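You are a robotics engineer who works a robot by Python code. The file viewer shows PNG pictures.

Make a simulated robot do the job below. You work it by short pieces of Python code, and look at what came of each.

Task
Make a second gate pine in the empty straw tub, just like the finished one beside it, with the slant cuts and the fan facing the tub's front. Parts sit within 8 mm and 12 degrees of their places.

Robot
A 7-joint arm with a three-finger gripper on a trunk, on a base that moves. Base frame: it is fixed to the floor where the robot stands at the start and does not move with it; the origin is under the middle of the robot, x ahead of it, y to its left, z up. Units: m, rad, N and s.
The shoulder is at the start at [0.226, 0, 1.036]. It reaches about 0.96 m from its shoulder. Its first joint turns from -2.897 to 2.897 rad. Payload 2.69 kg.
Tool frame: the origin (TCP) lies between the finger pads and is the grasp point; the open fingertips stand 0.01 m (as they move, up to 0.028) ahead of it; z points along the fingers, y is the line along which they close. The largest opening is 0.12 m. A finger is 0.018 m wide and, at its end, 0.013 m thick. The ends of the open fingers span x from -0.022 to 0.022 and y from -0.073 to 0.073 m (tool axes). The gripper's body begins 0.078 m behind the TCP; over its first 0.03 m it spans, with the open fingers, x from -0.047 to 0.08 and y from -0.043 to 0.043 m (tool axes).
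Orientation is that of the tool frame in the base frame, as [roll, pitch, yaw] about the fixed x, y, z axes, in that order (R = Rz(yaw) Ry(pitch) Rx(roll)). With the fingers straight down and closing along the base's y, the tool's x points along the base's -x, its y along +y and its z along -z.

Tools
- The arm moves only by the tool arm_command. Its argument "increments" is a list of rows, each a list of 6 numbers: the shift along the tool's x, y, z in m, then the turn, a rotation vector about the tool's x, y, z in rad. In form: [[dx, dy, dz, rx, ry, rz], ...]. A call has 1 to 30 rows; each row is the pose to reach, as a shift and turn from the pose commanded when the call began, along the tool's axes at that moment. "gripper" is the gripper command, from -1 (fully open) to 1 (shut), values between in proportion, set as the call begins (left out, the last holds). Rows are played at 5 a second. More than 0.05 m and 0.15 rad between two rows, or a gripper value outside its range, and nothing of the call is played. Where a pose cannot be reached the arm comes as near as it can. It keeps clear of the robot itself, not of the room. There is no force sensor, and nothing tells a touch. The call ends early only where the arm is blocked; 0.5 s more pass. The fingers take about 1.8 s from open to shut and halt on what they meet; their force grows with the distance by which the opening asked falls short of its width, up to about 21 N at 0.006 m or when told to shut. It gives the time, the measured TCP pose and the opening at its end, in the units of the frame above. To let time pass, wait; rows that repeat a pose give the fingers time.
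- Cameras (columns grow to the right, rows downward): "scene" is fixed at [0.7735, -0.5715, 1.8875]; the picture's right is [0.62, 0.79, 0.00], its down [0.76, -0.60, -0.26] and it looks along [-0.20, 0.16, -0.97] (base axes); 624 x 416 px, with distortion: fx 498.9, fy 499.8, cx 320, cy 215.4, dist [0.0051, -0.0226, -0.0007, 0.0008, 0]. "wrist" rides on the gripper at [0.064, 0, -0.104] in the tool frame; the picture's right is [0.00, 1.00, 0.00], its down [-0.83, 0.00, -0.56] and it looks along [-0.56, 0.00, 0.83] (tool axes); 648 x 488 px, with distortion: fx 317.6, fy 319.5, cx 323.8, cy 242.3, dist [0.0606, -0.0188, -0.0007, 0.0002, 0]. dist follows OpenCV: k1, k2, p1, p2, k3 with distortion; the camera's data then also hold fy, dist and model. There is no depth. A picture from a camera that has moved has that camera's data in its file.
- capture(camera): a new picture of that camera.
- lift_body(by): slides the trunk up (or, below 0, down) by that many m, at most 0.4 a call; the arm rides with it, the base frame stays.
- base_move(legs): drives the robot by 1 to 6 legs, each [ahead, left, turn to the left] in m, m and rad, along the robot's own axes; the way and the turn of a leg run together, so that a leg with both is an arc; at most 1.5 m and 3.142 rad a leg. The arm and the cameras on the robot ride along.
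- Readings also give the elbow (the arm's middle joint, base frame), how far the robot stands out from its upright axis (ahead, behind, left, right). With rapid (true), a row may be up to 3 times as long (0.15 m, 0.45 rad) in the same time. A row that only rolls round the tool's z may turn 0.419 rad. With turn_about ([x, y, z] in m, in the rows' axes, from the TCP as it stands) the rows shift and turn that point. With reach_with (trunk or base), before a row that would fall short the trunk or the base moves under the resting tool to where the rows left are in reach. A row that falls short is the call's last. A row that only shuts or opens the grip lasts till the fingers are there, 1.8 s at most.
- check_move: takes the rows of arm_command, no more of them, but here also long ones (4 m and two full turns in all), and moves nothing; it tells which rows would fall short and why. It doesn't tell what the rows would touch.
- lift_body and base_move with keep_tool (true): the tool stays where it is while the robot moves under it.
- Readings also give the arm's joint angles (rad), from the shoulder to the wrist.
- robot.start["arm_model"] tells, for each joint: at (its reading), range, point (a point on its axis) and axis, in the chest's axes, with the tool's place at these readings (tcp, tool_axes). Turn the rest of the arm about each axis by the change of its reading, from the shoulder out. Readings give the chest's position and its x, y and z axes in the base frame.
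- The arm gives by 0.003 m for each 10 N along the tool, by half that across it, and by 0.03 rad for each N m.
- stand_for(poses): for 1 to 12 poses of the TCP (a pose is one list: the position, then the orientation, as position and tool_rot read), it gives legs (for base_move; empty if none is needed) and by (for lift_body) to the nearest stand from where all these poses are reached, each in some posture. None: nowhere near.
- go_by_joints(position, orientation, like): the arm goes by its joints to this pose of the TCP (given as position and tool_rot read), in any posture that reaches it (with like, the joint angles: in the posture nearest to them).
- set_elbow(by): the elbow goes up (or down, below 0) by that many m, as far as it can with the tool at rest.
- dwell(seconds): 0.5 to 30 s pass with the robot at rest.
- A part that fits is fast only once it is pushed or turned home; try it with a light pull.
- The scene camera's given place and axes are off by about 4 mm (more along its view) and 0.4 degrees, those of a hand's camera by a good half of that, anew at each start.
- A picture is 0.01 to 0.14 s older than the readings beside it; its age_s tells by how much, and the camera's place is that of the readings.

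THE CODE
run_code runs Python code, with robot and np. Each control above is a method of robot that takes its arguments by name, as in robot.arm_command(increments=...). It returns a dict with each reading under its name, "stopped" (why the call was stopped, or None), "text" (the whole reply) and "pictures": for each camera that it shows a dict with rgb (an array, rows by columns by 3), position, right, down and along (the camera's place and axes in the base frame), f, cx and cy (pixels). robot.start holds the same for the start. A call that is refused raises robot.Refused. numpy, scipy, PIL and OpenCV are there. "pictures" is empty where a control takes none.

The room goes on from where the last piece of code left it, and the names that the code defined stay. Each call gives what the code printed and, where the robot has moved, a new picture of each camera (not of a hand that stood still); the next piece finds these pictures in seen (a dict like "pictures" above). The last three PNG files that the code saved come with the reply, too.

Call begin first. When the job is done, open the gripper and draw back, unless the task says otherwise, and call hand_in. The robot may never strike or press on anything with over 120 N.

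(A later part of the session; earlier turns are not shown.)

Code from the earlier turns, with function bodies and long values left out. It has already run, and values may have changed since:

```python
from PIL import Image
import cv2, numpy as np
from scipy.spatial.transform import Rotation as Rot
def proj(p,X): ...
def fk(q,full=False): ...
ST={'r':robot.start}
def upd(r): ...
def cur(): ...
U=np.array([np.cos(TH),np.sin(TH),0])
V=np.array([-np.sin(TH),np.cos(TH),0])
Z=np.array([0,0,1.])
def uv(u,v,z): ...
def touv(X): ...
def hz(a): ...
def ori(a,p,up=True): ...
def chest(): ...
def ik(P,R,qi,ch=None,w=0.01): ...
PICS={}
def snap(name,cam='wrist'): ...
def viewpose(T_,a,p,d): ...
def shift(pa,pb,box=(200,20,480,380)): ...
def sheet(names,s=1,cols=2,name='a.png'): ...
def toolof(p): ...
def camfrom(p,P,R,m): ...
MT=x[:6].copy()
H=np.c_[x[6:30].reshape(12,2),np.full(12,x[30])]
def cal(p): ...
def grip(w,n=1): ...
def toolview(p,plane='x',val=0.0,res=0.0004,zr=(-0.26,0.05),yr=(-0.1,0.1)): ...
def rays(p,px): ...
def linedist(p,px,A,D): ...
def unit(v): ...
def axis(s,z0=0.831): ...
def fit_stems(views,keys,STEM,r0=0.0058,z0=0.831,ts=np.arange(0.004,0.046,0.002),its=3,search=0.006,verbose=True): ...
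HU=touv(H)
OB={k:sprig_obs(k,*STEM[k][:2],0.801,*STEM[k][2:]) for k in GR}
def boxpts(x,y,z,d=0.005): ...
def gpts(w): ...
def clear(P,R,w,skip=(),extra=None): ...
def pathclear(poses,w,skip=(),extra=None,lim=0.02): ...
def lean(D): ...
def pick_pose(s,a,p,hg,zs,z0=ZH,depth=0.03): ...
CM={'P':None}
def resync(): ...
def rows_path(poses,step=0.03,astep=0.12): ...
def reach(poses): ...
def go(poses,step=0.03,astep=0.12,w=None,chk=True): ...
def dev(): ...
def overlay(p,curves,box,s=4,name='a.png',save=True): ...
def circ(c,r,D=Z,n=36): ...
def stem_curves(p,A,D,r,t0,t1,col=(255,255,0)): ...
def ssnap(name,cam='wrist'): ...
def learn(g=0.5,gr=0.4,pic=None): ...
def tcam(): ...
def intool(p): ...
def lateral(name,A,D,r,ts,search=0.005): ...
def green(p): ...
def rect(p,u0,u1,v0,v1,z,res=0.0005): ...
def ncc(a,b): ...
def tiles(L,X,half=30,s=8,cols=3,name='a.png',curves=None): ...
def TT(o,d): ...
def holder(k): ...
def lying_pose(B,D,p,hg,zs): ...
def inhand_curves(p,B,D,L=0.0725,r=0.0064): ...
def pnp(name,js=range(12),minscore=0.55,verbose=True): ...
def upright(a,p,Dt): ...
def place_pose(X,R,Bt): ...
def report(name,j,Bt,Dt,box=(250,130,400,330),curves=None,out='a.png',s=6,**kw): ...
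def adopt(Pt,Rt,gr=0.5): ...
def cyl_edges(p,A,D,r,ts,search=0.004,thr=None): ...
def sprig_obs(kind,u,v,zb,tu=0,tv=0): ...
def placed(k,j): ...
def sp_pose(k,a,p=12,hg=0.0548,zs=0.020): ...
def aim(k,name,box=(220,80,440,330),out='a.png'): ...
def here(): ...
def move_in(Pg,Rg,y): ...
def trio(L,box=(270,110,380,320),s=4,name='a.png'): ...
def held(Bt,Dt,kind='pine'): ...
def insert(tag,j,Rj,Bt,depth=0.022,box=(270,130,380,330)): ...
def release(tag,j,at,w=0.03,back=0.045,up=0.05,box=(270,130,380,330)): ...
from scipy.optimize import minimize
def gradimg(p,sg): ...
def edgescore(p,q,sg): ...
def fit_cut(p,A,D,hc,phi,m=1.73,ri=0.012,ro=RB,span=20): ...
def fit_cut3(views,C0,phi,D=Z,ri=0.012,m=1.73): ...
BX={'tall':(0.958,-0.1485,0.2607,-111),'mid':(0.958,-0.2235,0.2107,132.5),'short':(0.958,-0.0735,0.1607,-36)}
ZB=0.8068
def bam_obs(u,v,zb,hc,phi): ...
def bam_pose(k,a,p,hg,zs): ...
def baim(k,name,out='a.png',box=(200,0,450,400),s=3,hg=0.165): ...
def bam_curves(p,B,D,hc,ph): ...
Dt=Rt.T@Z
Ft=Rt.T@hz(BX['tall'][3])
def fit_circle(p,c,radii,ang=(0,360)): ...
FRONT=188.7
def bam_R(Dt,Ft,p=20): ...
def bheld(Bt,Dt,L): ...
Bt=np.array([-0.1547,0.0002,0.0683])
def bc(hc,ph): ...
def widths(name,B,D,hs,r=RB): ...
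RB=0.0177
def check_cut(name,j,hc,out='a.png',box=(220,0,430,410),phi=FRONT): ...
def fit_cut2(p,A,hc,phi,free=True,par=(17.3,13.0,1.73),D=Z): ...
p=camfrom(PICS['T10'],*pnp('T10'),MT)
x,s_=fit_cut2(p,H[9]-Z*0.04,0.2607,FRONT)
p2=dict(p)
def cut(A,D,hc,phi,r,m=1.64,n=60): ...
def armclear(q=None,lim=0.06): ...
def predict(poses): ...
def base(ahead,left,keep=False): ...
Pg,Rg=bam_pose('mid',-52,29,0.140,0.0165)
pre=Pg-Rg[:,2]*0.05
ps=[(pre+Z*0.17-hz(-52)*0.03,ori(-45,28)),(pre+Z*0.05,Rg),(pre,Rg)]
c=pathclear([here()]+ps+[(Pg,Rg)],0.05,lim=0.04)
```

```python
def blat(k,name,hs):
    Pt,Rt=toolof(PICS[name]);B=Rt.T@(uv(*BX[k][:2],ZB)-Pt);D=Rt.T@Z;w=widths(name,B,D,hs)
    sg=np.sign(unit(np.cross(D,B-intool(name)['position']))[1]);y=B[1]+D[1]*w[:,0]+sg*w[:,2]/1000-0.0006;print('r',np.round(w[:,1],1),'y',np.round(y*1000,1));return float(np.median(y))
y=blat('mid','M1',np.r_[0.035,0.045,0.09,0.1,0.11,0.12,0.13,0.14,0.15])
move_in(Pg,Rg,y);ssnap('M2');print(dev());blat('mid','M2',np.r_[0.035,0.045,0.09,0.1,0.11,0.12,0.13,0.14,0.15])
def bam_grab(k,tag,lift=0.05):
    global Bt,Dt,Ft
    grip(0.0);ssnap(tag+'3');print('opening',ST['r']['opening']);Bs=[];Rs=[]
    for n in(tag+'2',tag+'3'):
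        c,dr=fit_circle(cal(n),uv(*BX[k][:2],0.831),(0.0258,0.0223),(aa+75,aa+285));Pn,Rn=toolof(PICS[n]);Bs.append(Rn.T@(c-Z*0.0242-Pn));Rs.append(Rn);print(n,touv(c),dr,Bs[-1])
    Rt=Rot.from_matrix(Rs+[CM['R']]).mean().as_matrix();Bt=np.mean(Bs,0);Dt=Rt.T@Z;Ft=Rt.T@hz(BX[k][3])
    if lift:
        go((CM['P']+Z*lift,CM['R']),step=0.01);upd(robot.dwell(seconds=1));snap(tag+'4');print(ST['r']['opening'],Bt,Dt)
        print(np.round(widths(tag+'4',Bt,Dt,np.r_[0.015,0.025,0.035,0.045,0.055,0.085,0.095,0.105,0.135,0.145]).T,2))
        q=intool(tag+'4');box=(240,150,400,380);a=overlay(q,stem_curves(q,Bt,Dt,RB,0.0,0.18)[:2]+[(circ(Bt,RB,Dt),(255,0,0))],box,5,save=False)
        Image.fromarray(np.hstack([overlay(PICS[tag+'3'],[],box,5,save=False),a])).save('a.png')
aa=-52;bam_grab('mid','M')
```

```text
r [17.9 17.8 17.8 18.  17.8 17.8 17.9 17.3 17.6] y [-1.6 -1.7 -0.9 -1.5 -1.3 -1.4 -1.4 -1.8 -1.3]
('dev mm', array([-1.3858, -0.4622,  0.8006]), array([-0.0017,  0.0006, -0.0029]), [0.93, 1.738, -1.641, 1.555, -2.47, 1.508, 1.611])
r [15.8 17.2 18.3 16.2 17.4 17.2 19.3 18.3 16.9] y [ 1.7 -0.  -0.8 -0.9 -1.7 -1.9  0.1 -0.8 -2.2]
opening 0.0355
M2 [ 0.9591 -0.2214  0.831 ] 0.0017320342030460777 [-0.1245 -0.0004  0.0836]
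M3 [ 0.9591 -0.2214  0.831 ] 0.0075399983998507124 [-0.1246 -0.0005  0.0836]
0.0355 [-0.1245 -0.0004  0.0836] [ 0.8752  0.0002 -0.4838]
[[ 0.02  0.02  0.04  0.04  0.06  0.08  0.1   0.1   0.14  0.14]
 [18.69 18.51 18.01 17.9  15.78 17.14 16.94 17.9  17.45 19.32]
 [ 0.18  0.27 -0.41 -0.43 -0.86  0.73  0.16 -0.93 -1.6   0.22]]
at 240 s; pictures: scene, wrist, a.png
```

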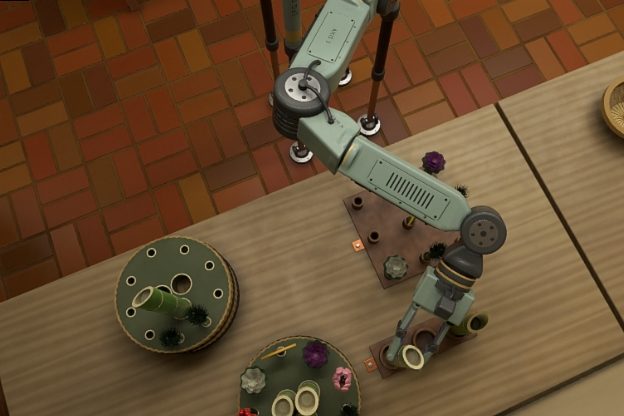

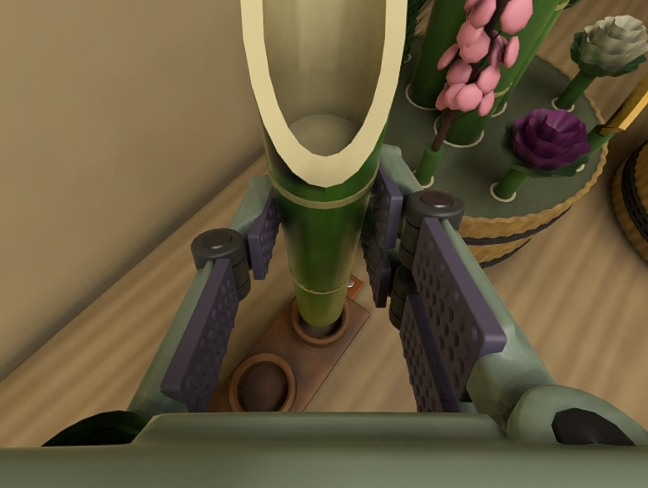

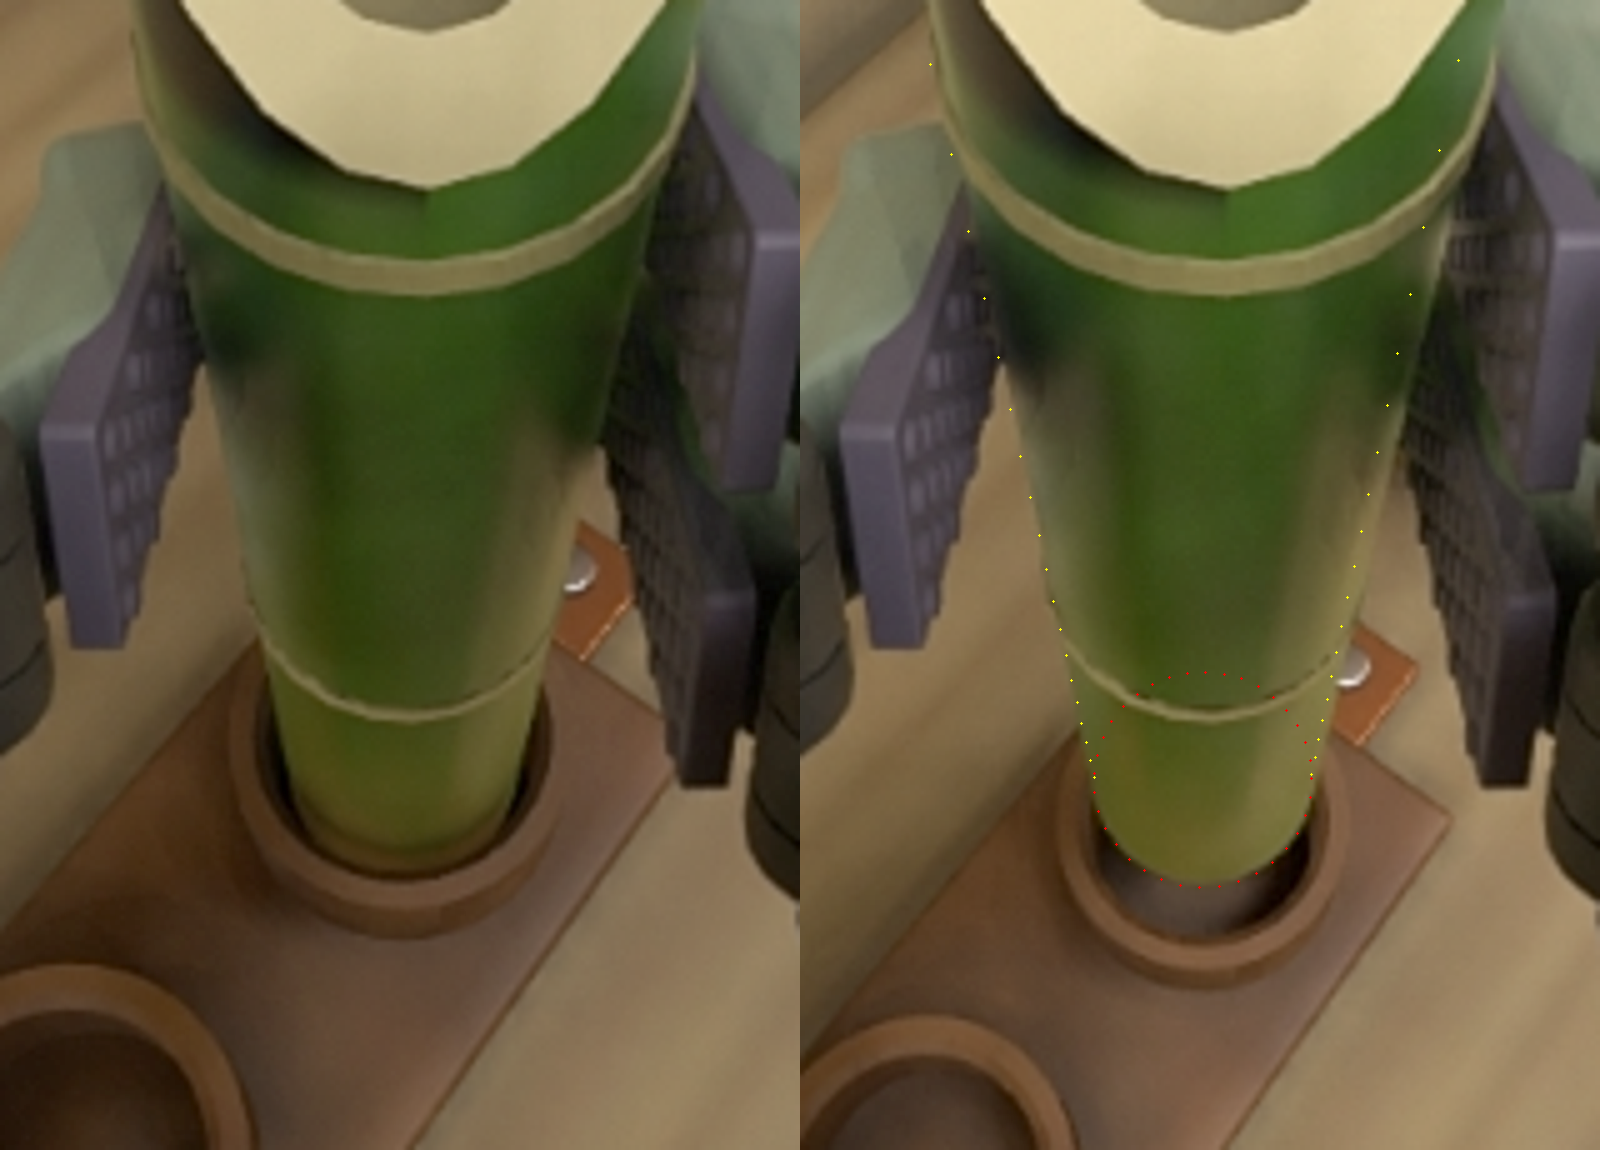

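```python
Bt[1]=-0.0001;Dt=unit(Dt+np.array([0,0.005,0]))
at,Rj=bam_R(Dt,Ft,29);print(at)
OB.pop('mid');j=10;hv=place_pose(H[j]+Z*0.02,Rj,Bt)
ps=[place_pose(uv(0.94,-0.21,0.95),CM['R'],Bt),place_pose(uv(0.84,-0.23,0.955),ori(-40,29),Bt),place_pose(uv(0.70,-0.36,0.955),ori(-15,29),Bt),place_pose(uv(0.635,-0.53,0.95),Rj,Bt),place_pose(H[j]+Z*0.035,Rj,Bt)]
c=pathclear([here()]+ps+[hv],0.035,extra=bheld(Bt,Dt,0.24),lim=0.04);print(c,pathclear([hv,place_pose(H[j]-Z*0.039,Rj,Bt)],0.043),reach(ps+[hv,place_pose(H[j]-Z*0.039,Rj,Bt)]));predict(ps)
```

```text
6.0
{'t9': 2.8, 'tub': 20.0, 'bholders': 24.3, 'short': 31.0} {'t9': 2.9} (True, 'every row is in reach')
   [ 0.95  1.92 -1.46  1.52 -2.29  1.6   1.45] 0.0 {}
   [ 1.35  1.88 -1.26  1.96 -2.21  1.5   1.35] 0.0 {}
   [ 1.92  1.53 -1.01  2.03 -1.76  1.1   0.41] 0.0001 {}
   [ 1.8   1.45 -0.83  1.24 -1.27  1.39 -0.66] 0.0001 {}
   [ 1.68  1.5  -0.84  1.05 -1.29  1.37 -0.74] 0.0 {}
at 240 s; pictures: scene, wrist
```

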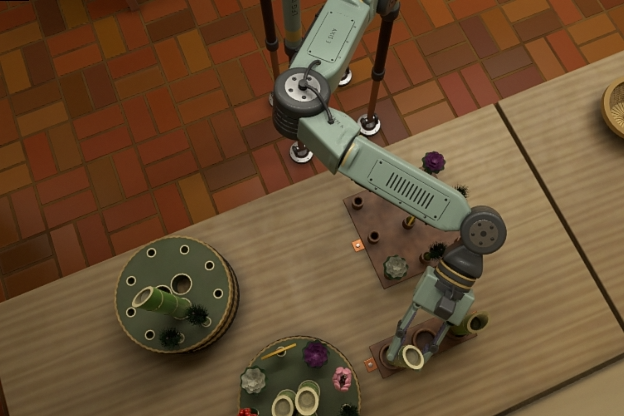

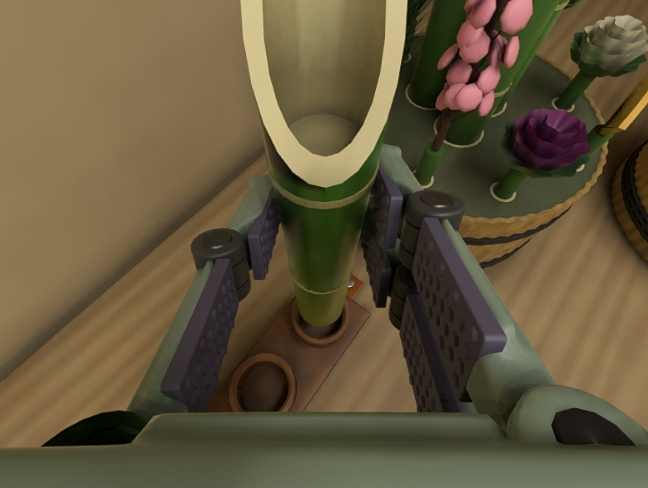

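```python
go(ps[:4],step=0.025,astep=0.08);learn();print(dev(),armclear());go([ps[4],hv],step=0.01);ssnap('M5');print(dev(),ST['r']['opening'])
Pt,Rt=report('M5',j,Bt,Dt,box=(230,200,420,420),curves=bc(0.21,0),s=6)
```

```text
('dev mm', array([-1.7626, -1.6129,  1.1703]), array([ 0.0019,  0.0026, -0.0036]), [1.824, 1.484, -0.897, 1.23, -1.21, 1.347, -0.681]) {}
('dev mm', array([-0.6676,  1.0539,  0.2231]), array([-0.0028, -0.0028, -0.0036]), [1.723, 1.489, -0.918, 1.093, -1.23, 1.314, -0.756]) 0.0355
pnp [1, 2, 11] d [ 0.8527  0.3367 -0.8543] [-0.0004 -0.0011  0.0014] rms px 0.03369435397273328
tip-hole mm [ 1.4028  1.0392 19.5798] tilt [-0.0039  0.0011]
at 248 s; pictures: scene, wrist, a.png
```

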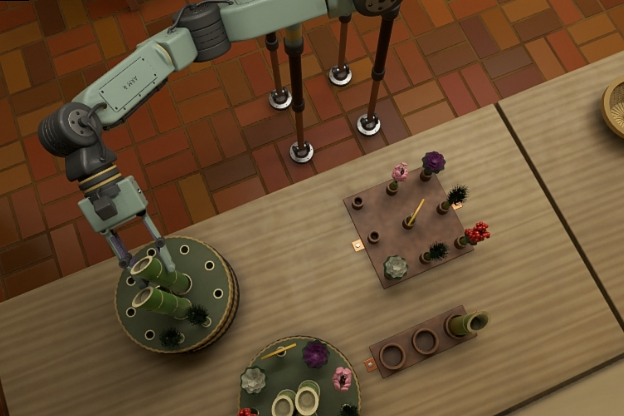

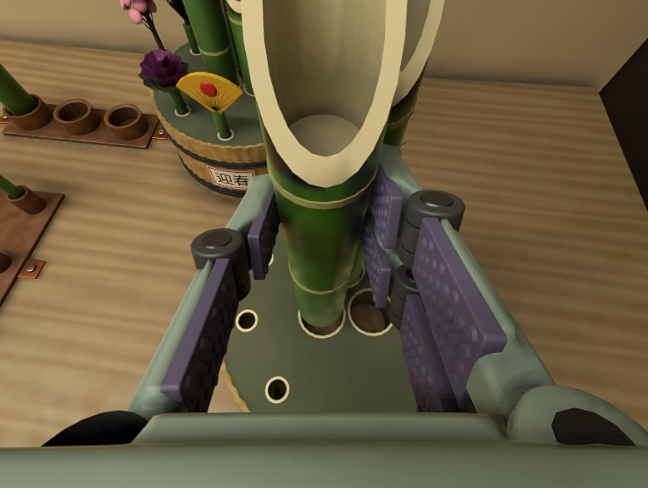

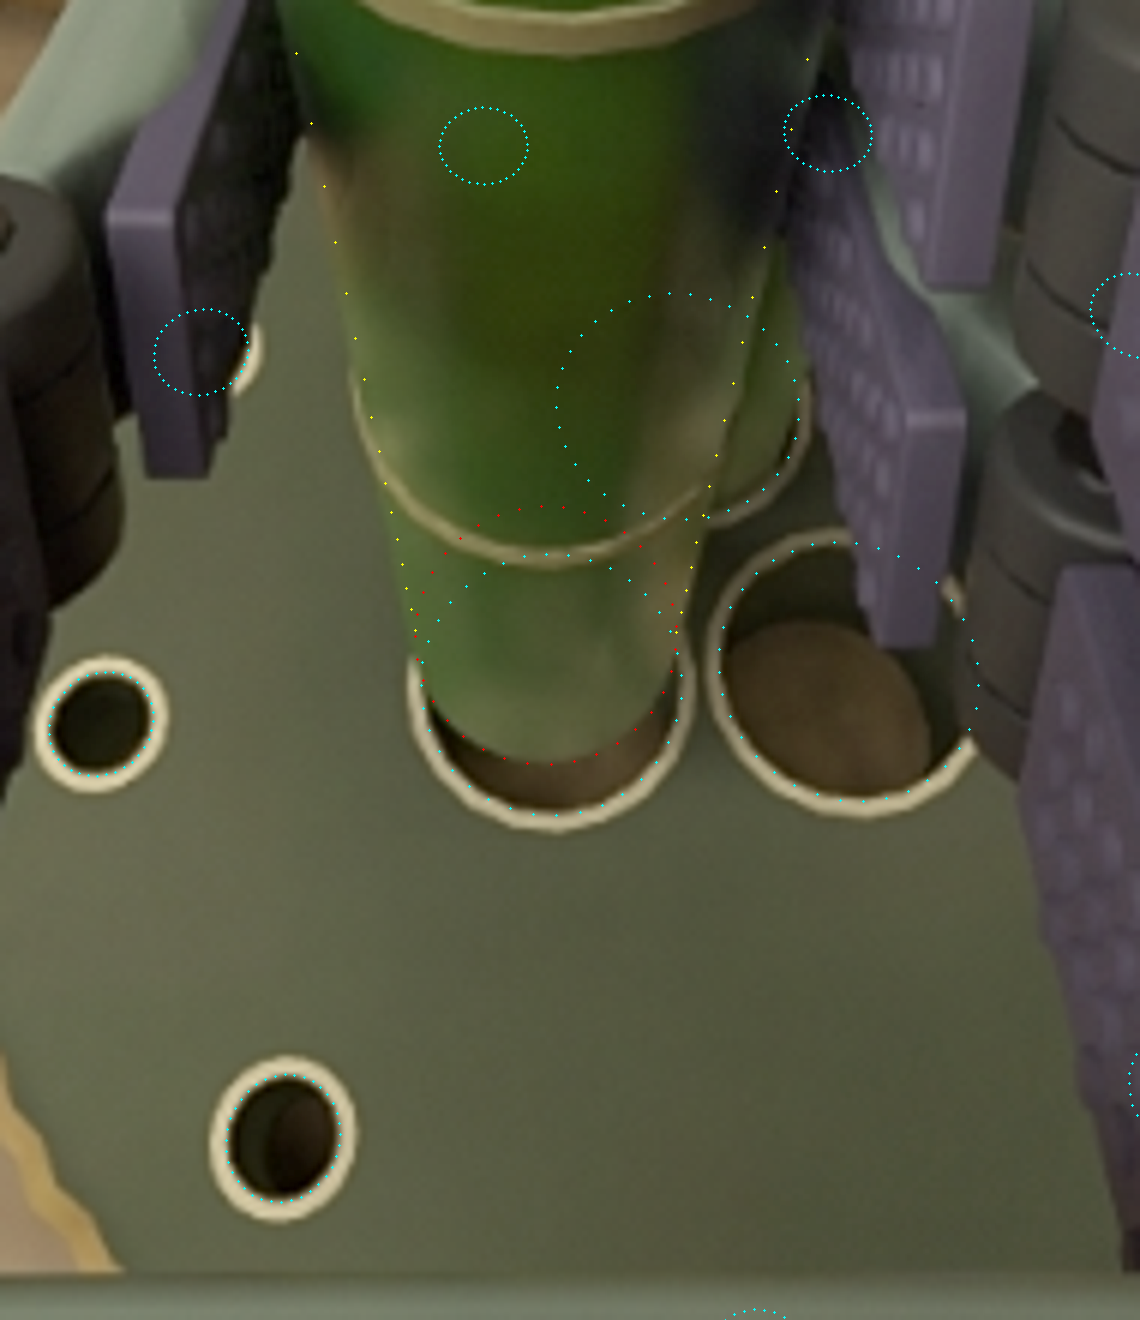

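```python
def nudge(Pt,Rt,Bt,j,h,step=0.004):
    e=Pt+Rt@Bt-H[j];go([(CM['P']-np.r_[e[:2],0]+Z*(h-e[2])*0.3,CM['R']),(CM['P']-np.r_[e[:2],0]+Z*(h-e[2]),CM['R'])],step=step)
nudge(Pt,Rt,Bt,j,0.003);ssnap('M6');print(dev())
Pt,Rt=report('M6',j,Bt,Dt,box=(260,250,400,380),curves=bc(0.21,0),s=8)
```

```text
('dev mm', array([-0.0338, -1.2188, -0.4972]), array([-0.0017, -0.0019, -0.0028]), [1.731, 1.461, -0.927, 1.105, -1.237, 1.304, -0.771])
pnp [1] d [0.8562 0.4363 0.091 ] [ 0.0003 -0.0012 -0.0004] rms px 0.009533236961078396
tip-hole mm [-0.1614 -1.3461  3.6268] tilt [-0.0031  0.0003]
at 249 s; pictures: scene, wrist, a.png
```

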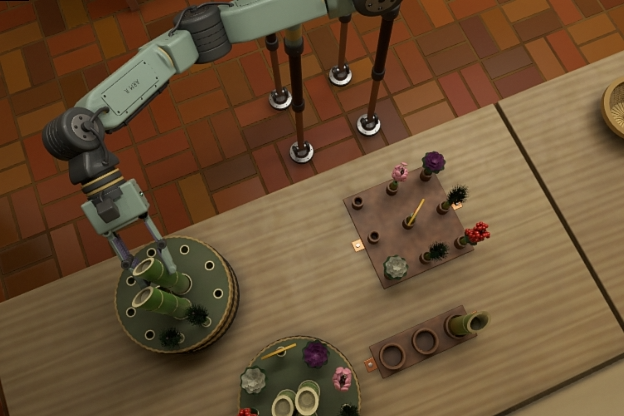

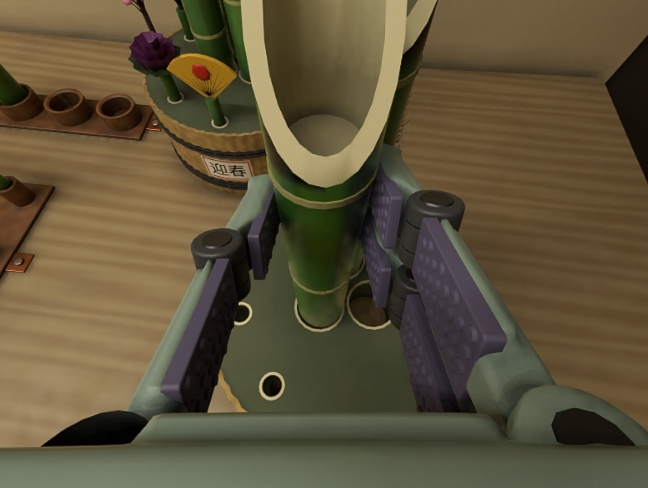

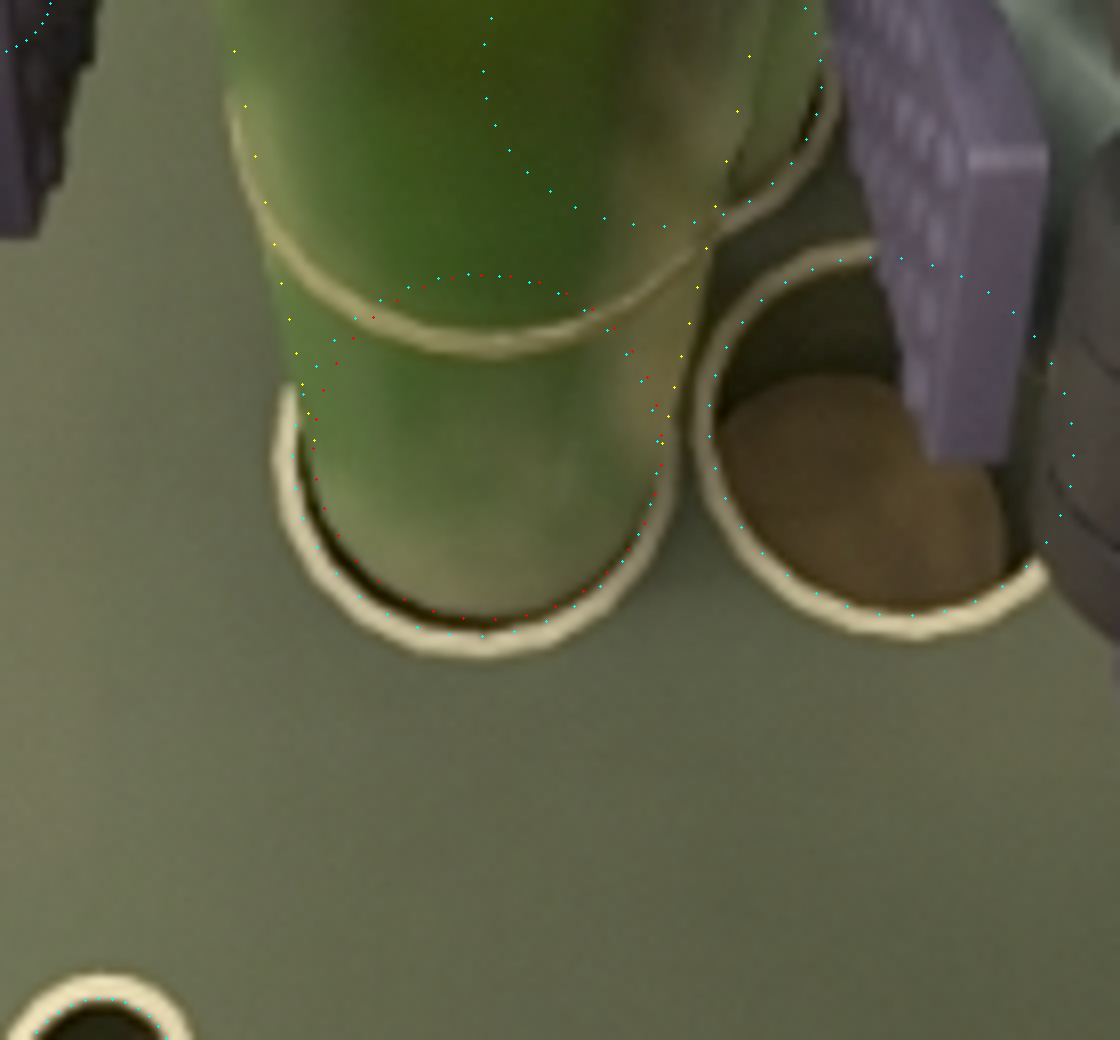

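```python
go((CM['P']+V*0.0011-Z*0.002,CM['R']),step=0.002);ssnap('M7');print(dev())
Pt,Rt=report('M7',j,Bt,Dt,box=(260,250,400,380),curves=bc(0.21,0),s=8)
```

```text
('dev mm', array([ 0.2472, -0.2765, -0.2972]), array([-0.002 , -0.0009, -0.0027]), [1.735, 1.456, -0.929, 1.112, -1.239, 1.302, -0.77])
pnp [1, 2] d [0.4661 0.6188 0.2687] [ 0.0008 -0.001   0.0016] rms px 0.040280909720433695
tip-hole mm [-0.4985 -0.4253  1.716 ] tilt [-0.0024  0.0012]
at 251 s; pictures: scene, wrist, a.png
```

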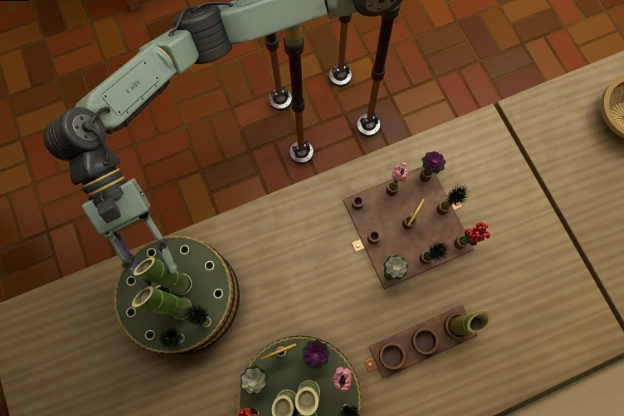

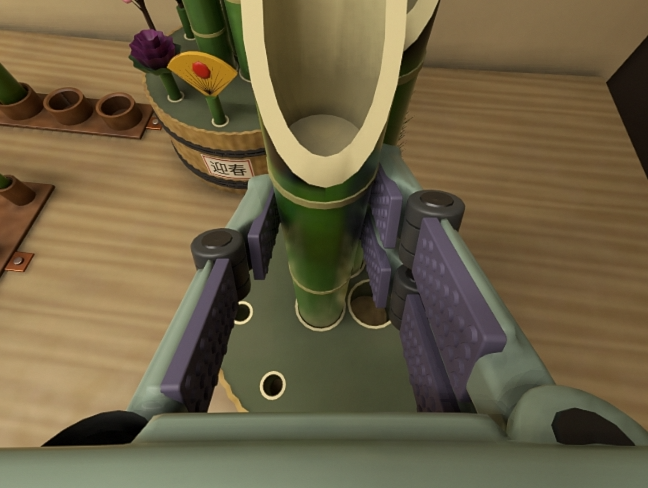

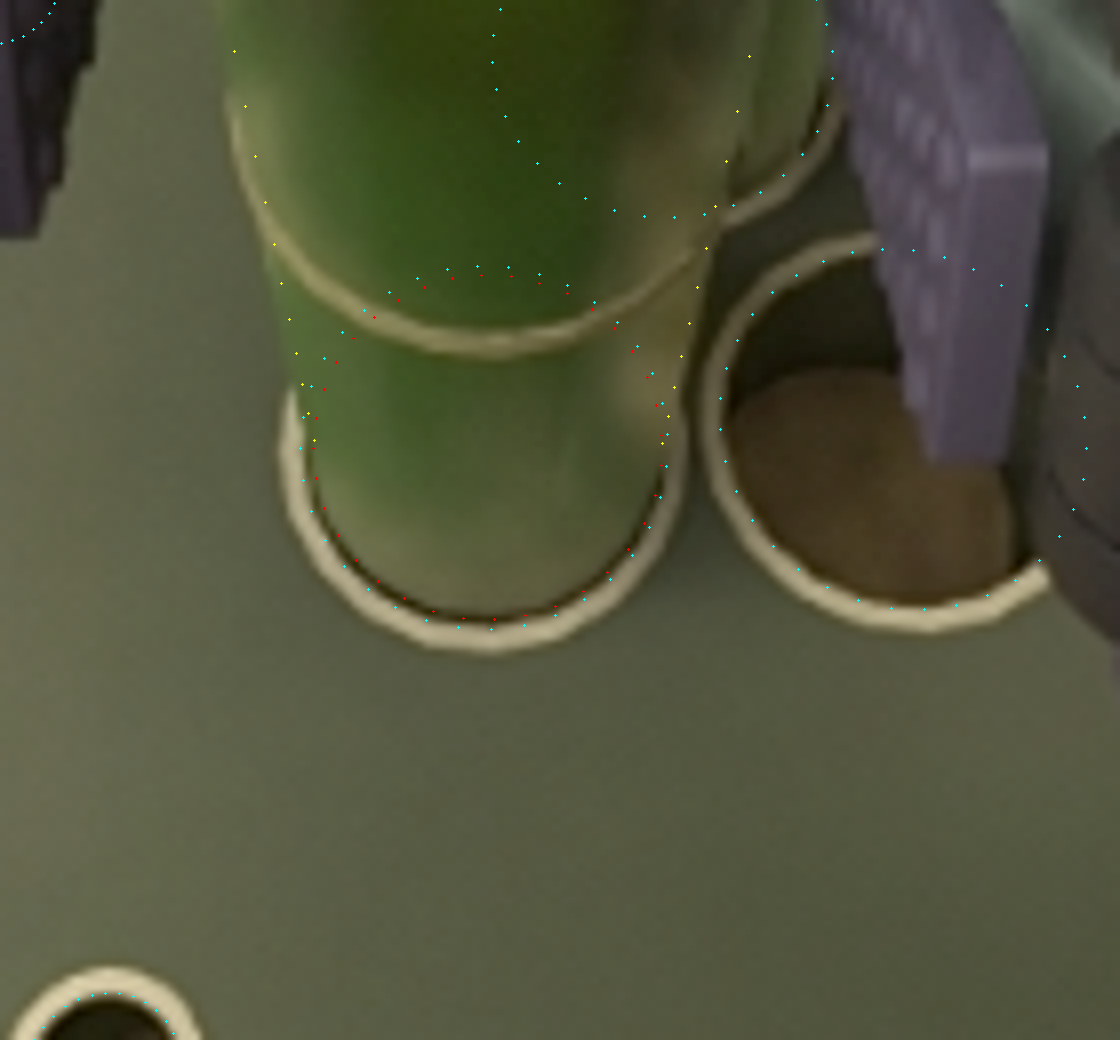

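```python
def bam_down(tag,ref,d0,box=(280,120,370,215)):
    go((CM['P']+d0-Z*0.009,CM['R']),step=0.003);ssnap(tag+'8');sh=shift(PICS[ref],PICS[tag+'8'],box);print(dev(),sh)
    if abs(sh[0][1])>1.5: return False
    go((CM['P']-Z*0.029,CM['R']),step=0.004);ssnap(tag+'9');sh=shift(PICS[ref],PICS[tag+'9'],box);print(dev(),sh)
    return abs(sh[0][1])<1.5
if bam_down('M','M7',V*0.0003+U*0.0002):
    grip(0.043);ssnap('M10');trio(['M8','M9','M10'],(250,120,400,380),3,'b.png')
    go([(CM['P']-hz(at)*0.045+Z*0.004,CM['R']),(CM['P']-hz(at)*0.085+Z*0.05,CM['R'])],step=0.012);learn()
    OB['t10']=[(HU[10,0],HU[10,1],0.018,0.87,1.113)]
    ps=viewpose(H[10]+Z*0.13,8,8,0.30);print(touv(ps[0]),pathclear([here(),ps],0.12,lim=0.04))
    go(ps,w=0.12);ssnap('M11');learn(pic='M11');p=camfrom(PICS['M11'],*pnp('M11'),MT)
    for j_,hc in((10,0.2107),(9,0.2607)): print(j_,fit_cut2(p,H[j_]-Z*0.04,hc,FRONT,par=(17.9,13.3,1.64)))
```

```text
('dev mm', array([-0.1271, -0.3126,  0.4028]), array([-0.002 , -0.0009, -0.0027]), [1.742, 1.44, -0.934, 1.127, -1.244, 1.293, -0.771]) ((0.004393300809162781, -0.05291449586107433), 1.0095709683718506)
('dev mm', array([-1.0223, -0.4489,  0.7028]), array([-0.0036, -0.0017, -0.0023]), [1.758, 1.388, -0.955, 1.164, -1.264, 1.267, -0.791]) ((-0.05529270173865797, 0.0059047014740869486), 1.0019577582677206)
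[ 0.5438 -0.5719  1.1633] {}
pnp [0, 1, 2, 3, 6, 7, 8, 11] d [ 0.4596 -0.1557  0.2674] [-0.0009 -0.0017  0.0003] rms px 0.0177454449918355
10 (array([189.1387,  -0.9377,   1.1062,  17.9978,  13.3878,   1.645 ]), np.float64(16.92974819073956))
9 (array([190.6716,  -0.6882,   0.7789,  17.9669,  13.3667,   1.6398]), np.float64(15.297099442430085))
at 260 s; pictures: scene, wrist, b.png
```

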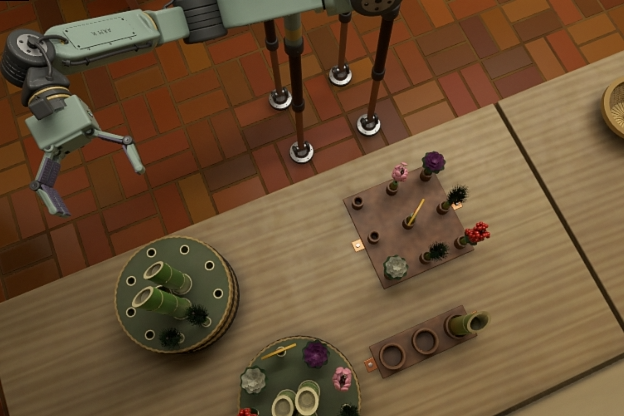

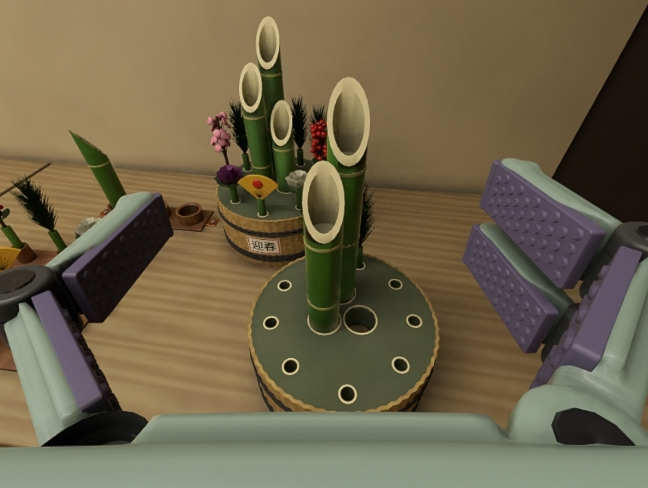

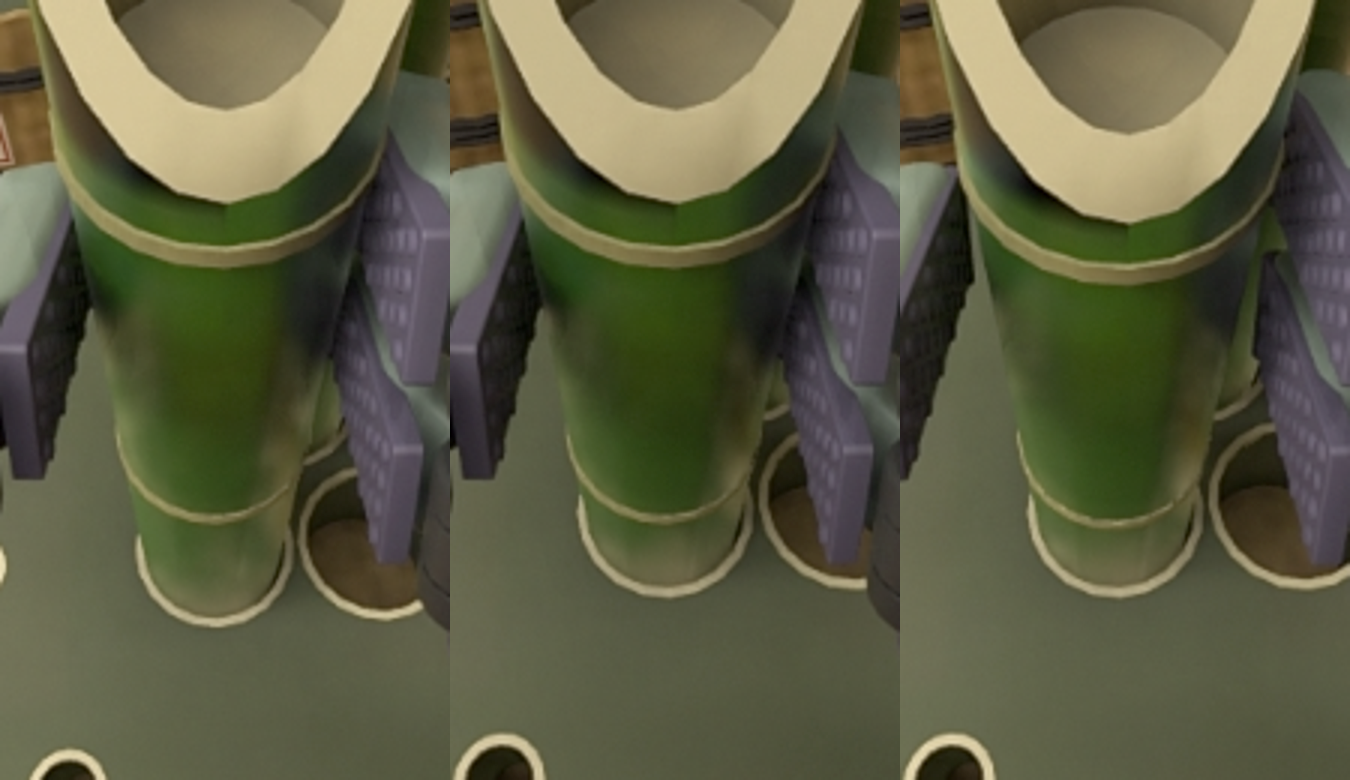

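```python
go((uv(0.60,-0.42,1.22),ori(0,30)),w=0.06);learn()
base(0.09,-0.04)
Pg=uv(0.9592,-0.0732,0.958)
ps=[(uv(0.85,-0.15,1.15),ori(30,55)),(Pg+Z*0.10,ori(45,90))]
print(pathclear([here()]+ps,0.06,lim=0.05),reach(ps));predict(ps+[(Pg+Z*0.10,ori(143,90)),(Pg,ori(143,90)),(Pg,ori(70,90)),(Pg,ori(0,90))])
```

```text
base [ 0.1362 -0.0103  0.    ] -0.257 tcp [ 0.6905 -0.4604  1.2207] [1.974, 1.66, -0.824, 1.578, -1.173, 1.295, -0.23] [ 0.249  -0.3481  1.0916]
{'short': 34.7} (True, 'every row is in reach')
   [ 1.45  1.93 -1.05  1.7  -1.07  1.39 -0.06] 0.0 {}
   [ 0.7   2.01 -1.51  1.06 -1.2   1.83 -0.35] 0.0001 {}
   [ 0.69  1.94 -1.4   1.06 -1.32  1.89 -2.04] 0.0001 {}
   [ 0.76  1.81 -1.46  1.26 -1.38  1.75 -1.96] 0.0 {}
   [ 0.77  1.86 -1.53  1.26 -1.31  1.7  -0.7 ] 0.0 {}
   [ 0.77  1.93 -1.62  1.26 -1.22  1.63  0.5 ] 0.0 {}
at 264 s; pictures: scene, wrist
```

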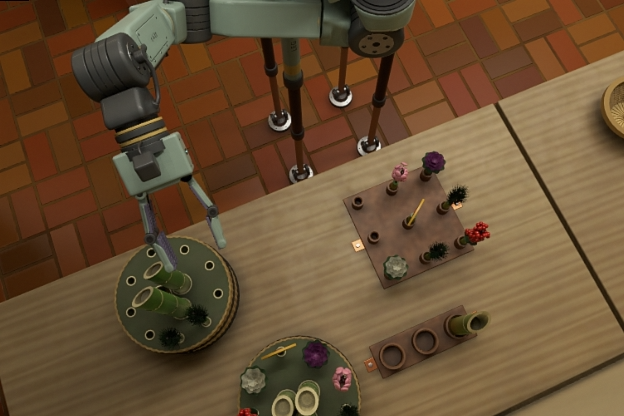

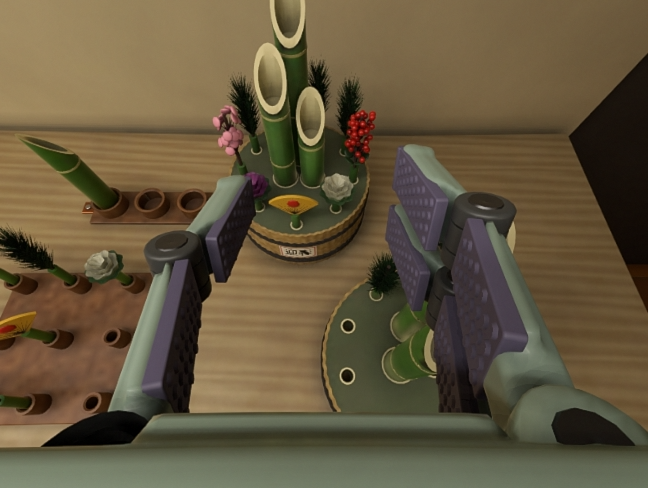

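```python
go(ps,step=0.035);learn();go((Pg+Z*0.10,ori(143,90)),astep=0.14);learn()
go((Pg+Z*0.075,ori(143,90)),step=0.012);ssnap('S1');print(dev());learn(pic='S1')
p=cal('S1');c,dr=fit_circle(p,uv(0.9592,-0.0732,0.831),(0.0258,0.0223),(143-100,143+100));print(touv(c),dr)
overlay(p,bam_curves(p,uv(0.9592,-0.0732,ZB),Z,0.1607,-37)+[(circ(uv(0.9592,-0.0732,0.831),0.0258),(0,255,255))],(230,20,420,260),5);
```

```text
('dev mm', array([ 0.5792, -0.5022, -0.6   ]), array([ 0.0026, -0.    ,  0.001 ]), [0.707, 1.878, -1.363, 1.121, -1.37, 1.883, -2.012])
[ 0.9598 -0.0724  0.831 ] -0.010842789684748779
at 272 s; pictures: scene, wrist, a.png
```

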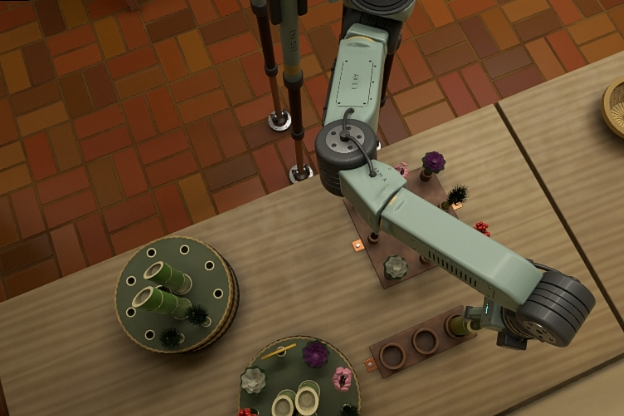

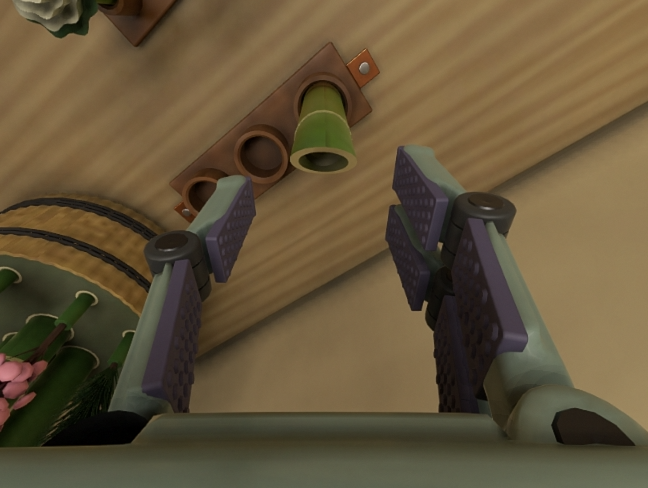

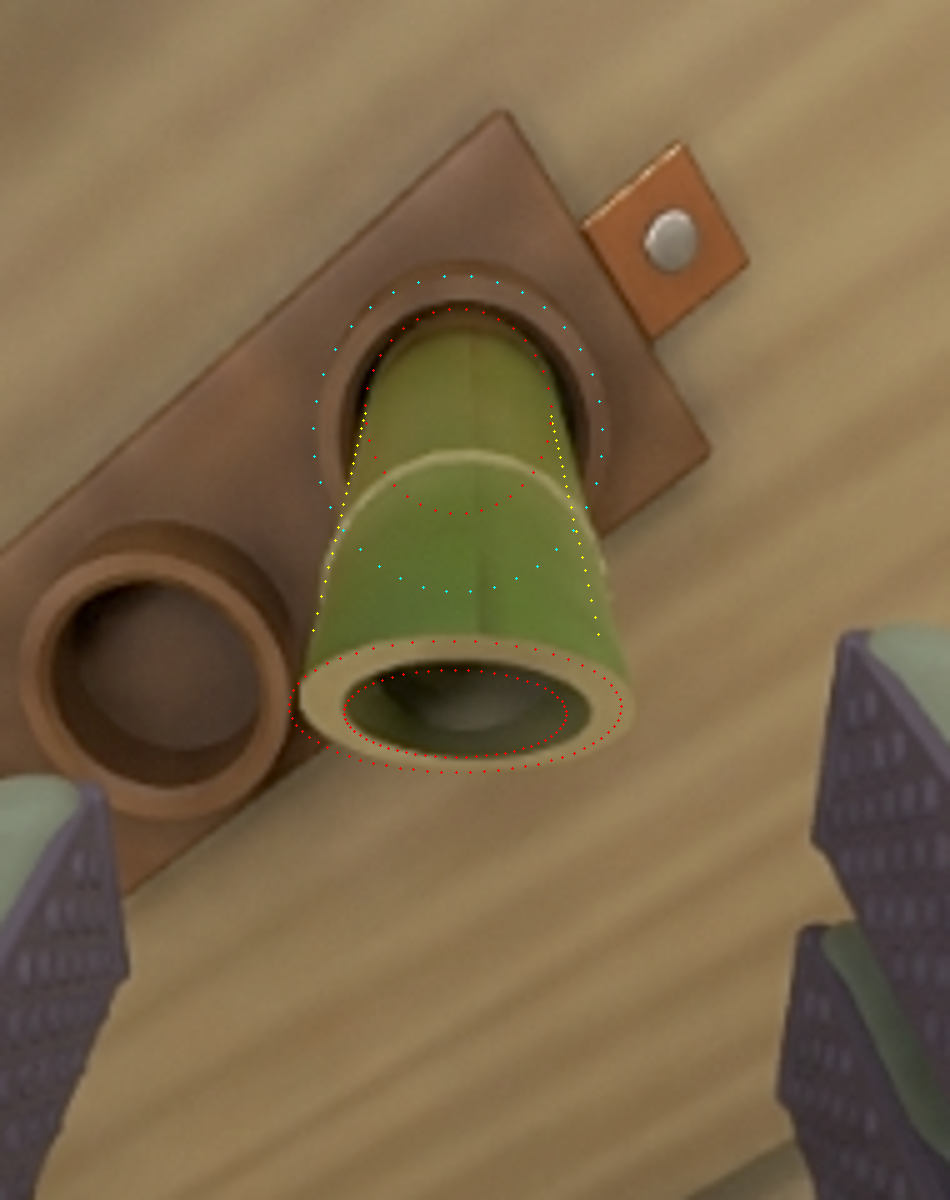

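```python
Pg=uv(0.9599,-0.0724,0.958)
go((Pg,ori(143,90)),step=0.012);ssnap('S2');grip(0.0);ssnap('S3');print(ST['r']['opening'])
go((Pg+Z*0.004,ori(143,90)),step=0.002)
go((Pg+Z*0.004,ori(70,90)),astep=0.08);ssnap('S4');print(dev());go((Pg+Z*0.004,ori(-3,90)),astep=0.08);ssnap('S5');print(dev(),ST['r']['opening'])
sheet(['S2','S3','S4','S5'])
```

```text
0.0351
('dev mm', array([ 1.0503, -0.2637, -0.1   ]), array([-0.0042,  0.001 , -0.0019]), [0.759, 1.827, -1.475, 1.25, -1.36, 1.744, -0.691])
('dev mm', array([ 1.366 , -0.2827, -0.4   ]), array([ 0.0001,  0.0021, -0.0018]), [0.763, 1.864, -1.531, 1.25, -1.304, 1.702, 0.571]) 0.0351
at 285 s; pictures: scene, wrist, a.png
```

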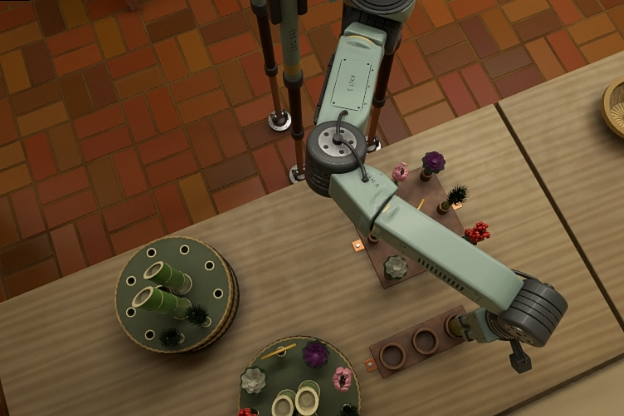

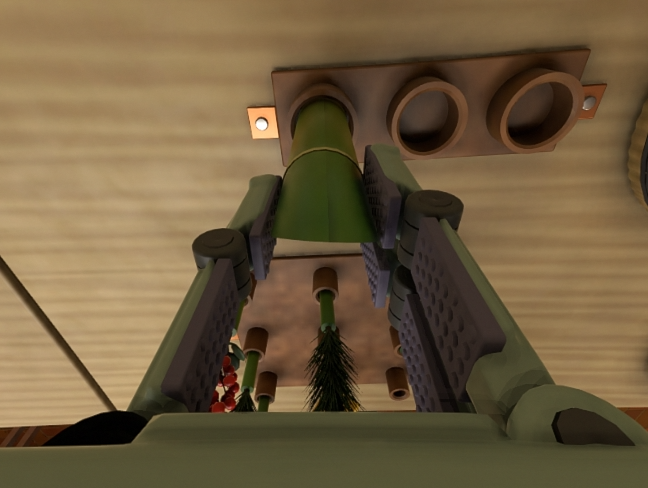

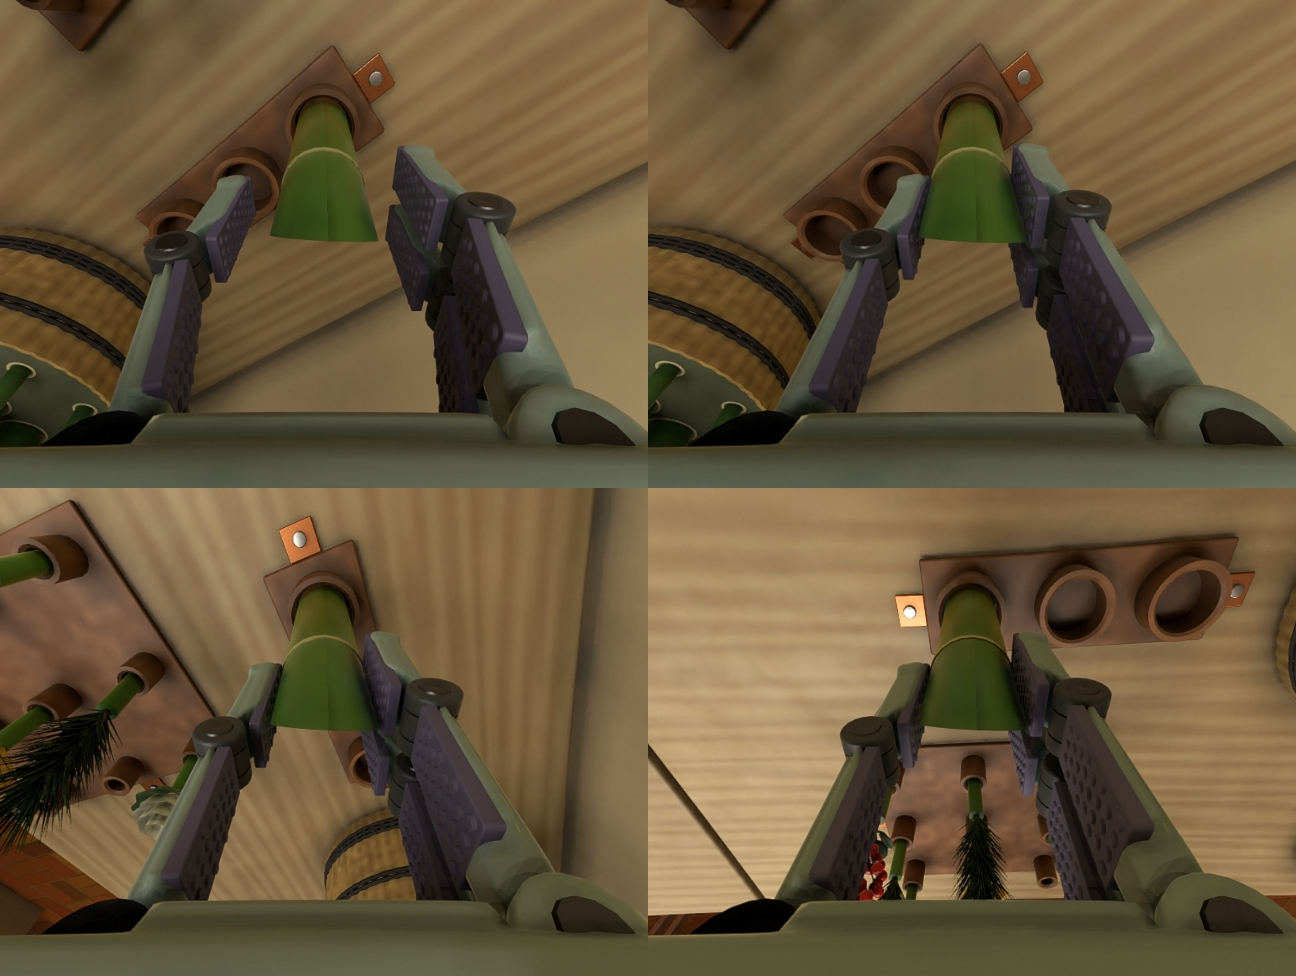

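```python
go((Pg+Z*0.0008,ori(-3,90)),step=0.002);grip(0.056);go((Pg+Z*0.10,ori(-3,90)),step=0.02)
go((uv(0.86,-0.10,1.20),ori(10,45)),step=0.03);learn()
base(-0.15,0.0);go((uv(0.70,0.0,1.22),ori(10,35)))
base(0.0,-0.42);learn()
TS=uv(0.9595,-0.073,0.95)
for n,(a,p_,d) in dict(S6=(15,15,0.29),S7=(45,15,0.27)).items():
    ps=viewpose(TS,a,p_,d);c=pathclear([here(),ps],0.09,lim=0.04);ok=reach([ps]);print(n,touv(ps[0]),c,ok)
    if ok[0] and (not c or min(c.values())>12):
        go(ps,step=0.04,w=0.09);ssnap(n);learn(pic=n);p=cal(n);print(dev(),armclear())
        c,dr=fit_circle(p,uv(0.9595,-0.073,0.831),(0.0258,0.0223),(a+75,a+285));print(touv(c),dr,fit_cut2(p,uv(0.9595,-0.073,ZB),0.1607,177,par=(17.9,13.3,1.64)))
```

```text
base [-0.012  -0.0149  0.    ] -0.258 tcp [ 0.7116 -0.1026  1.1993] [1.304, 1.85, -0.838, 1.866, -1.47, 1.48, 0.553] [ 0.3284 -0.329   1.155 ]
base [-0.0093 -0.4365  0.    ] -0.243 tcp [ 0.7044 -0.4231  1.2188] [1.229, 1.937, -0.822, 2.037, -1.593, 1.365, 0.857] [ 0.3527 -0.7323  1.1881]
S6 [ 0.8559 -0.1008  1.0793] {} (True, 'every row is in reach')
('dev mm', array([-1.7543,  0.3058,  0.5998]), array([-0.004 , -0.    ,  0.0009]), [0.333, 1.82, -1.503, 1.763, -2.597, 1.206, 1.445]) {'t10': 50}
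[ 0.9588 -0.0728  0.831 ] -0.3101869518913014 (array([173.1329,   0.4356,  -1.2305,  17.9212,  13.301 ,   1.6476]), np.float64(15.631332225554598))
S7 [ 0.893  -0.1395  1.0643] {} (True, 'every row is in reach')
('dev mm', array([0.2725, 0.4924, 1.4368]), array([ 0.0047, -0.0008,  0.0025]), [0.593, 1.861, -1.611, 1.648, -2.183, 0.326, 0.944]) {'t10': 27}
[ 0.9607 -0.0738  0.831 ] 0.22025635460325704 (array([173.7152,   3.2353,  -0.9485,  17.9475,  13.3281,   1.636 ]), np.float64(16.456136074432333))
at 304 s; pictures: scene, wrist
```

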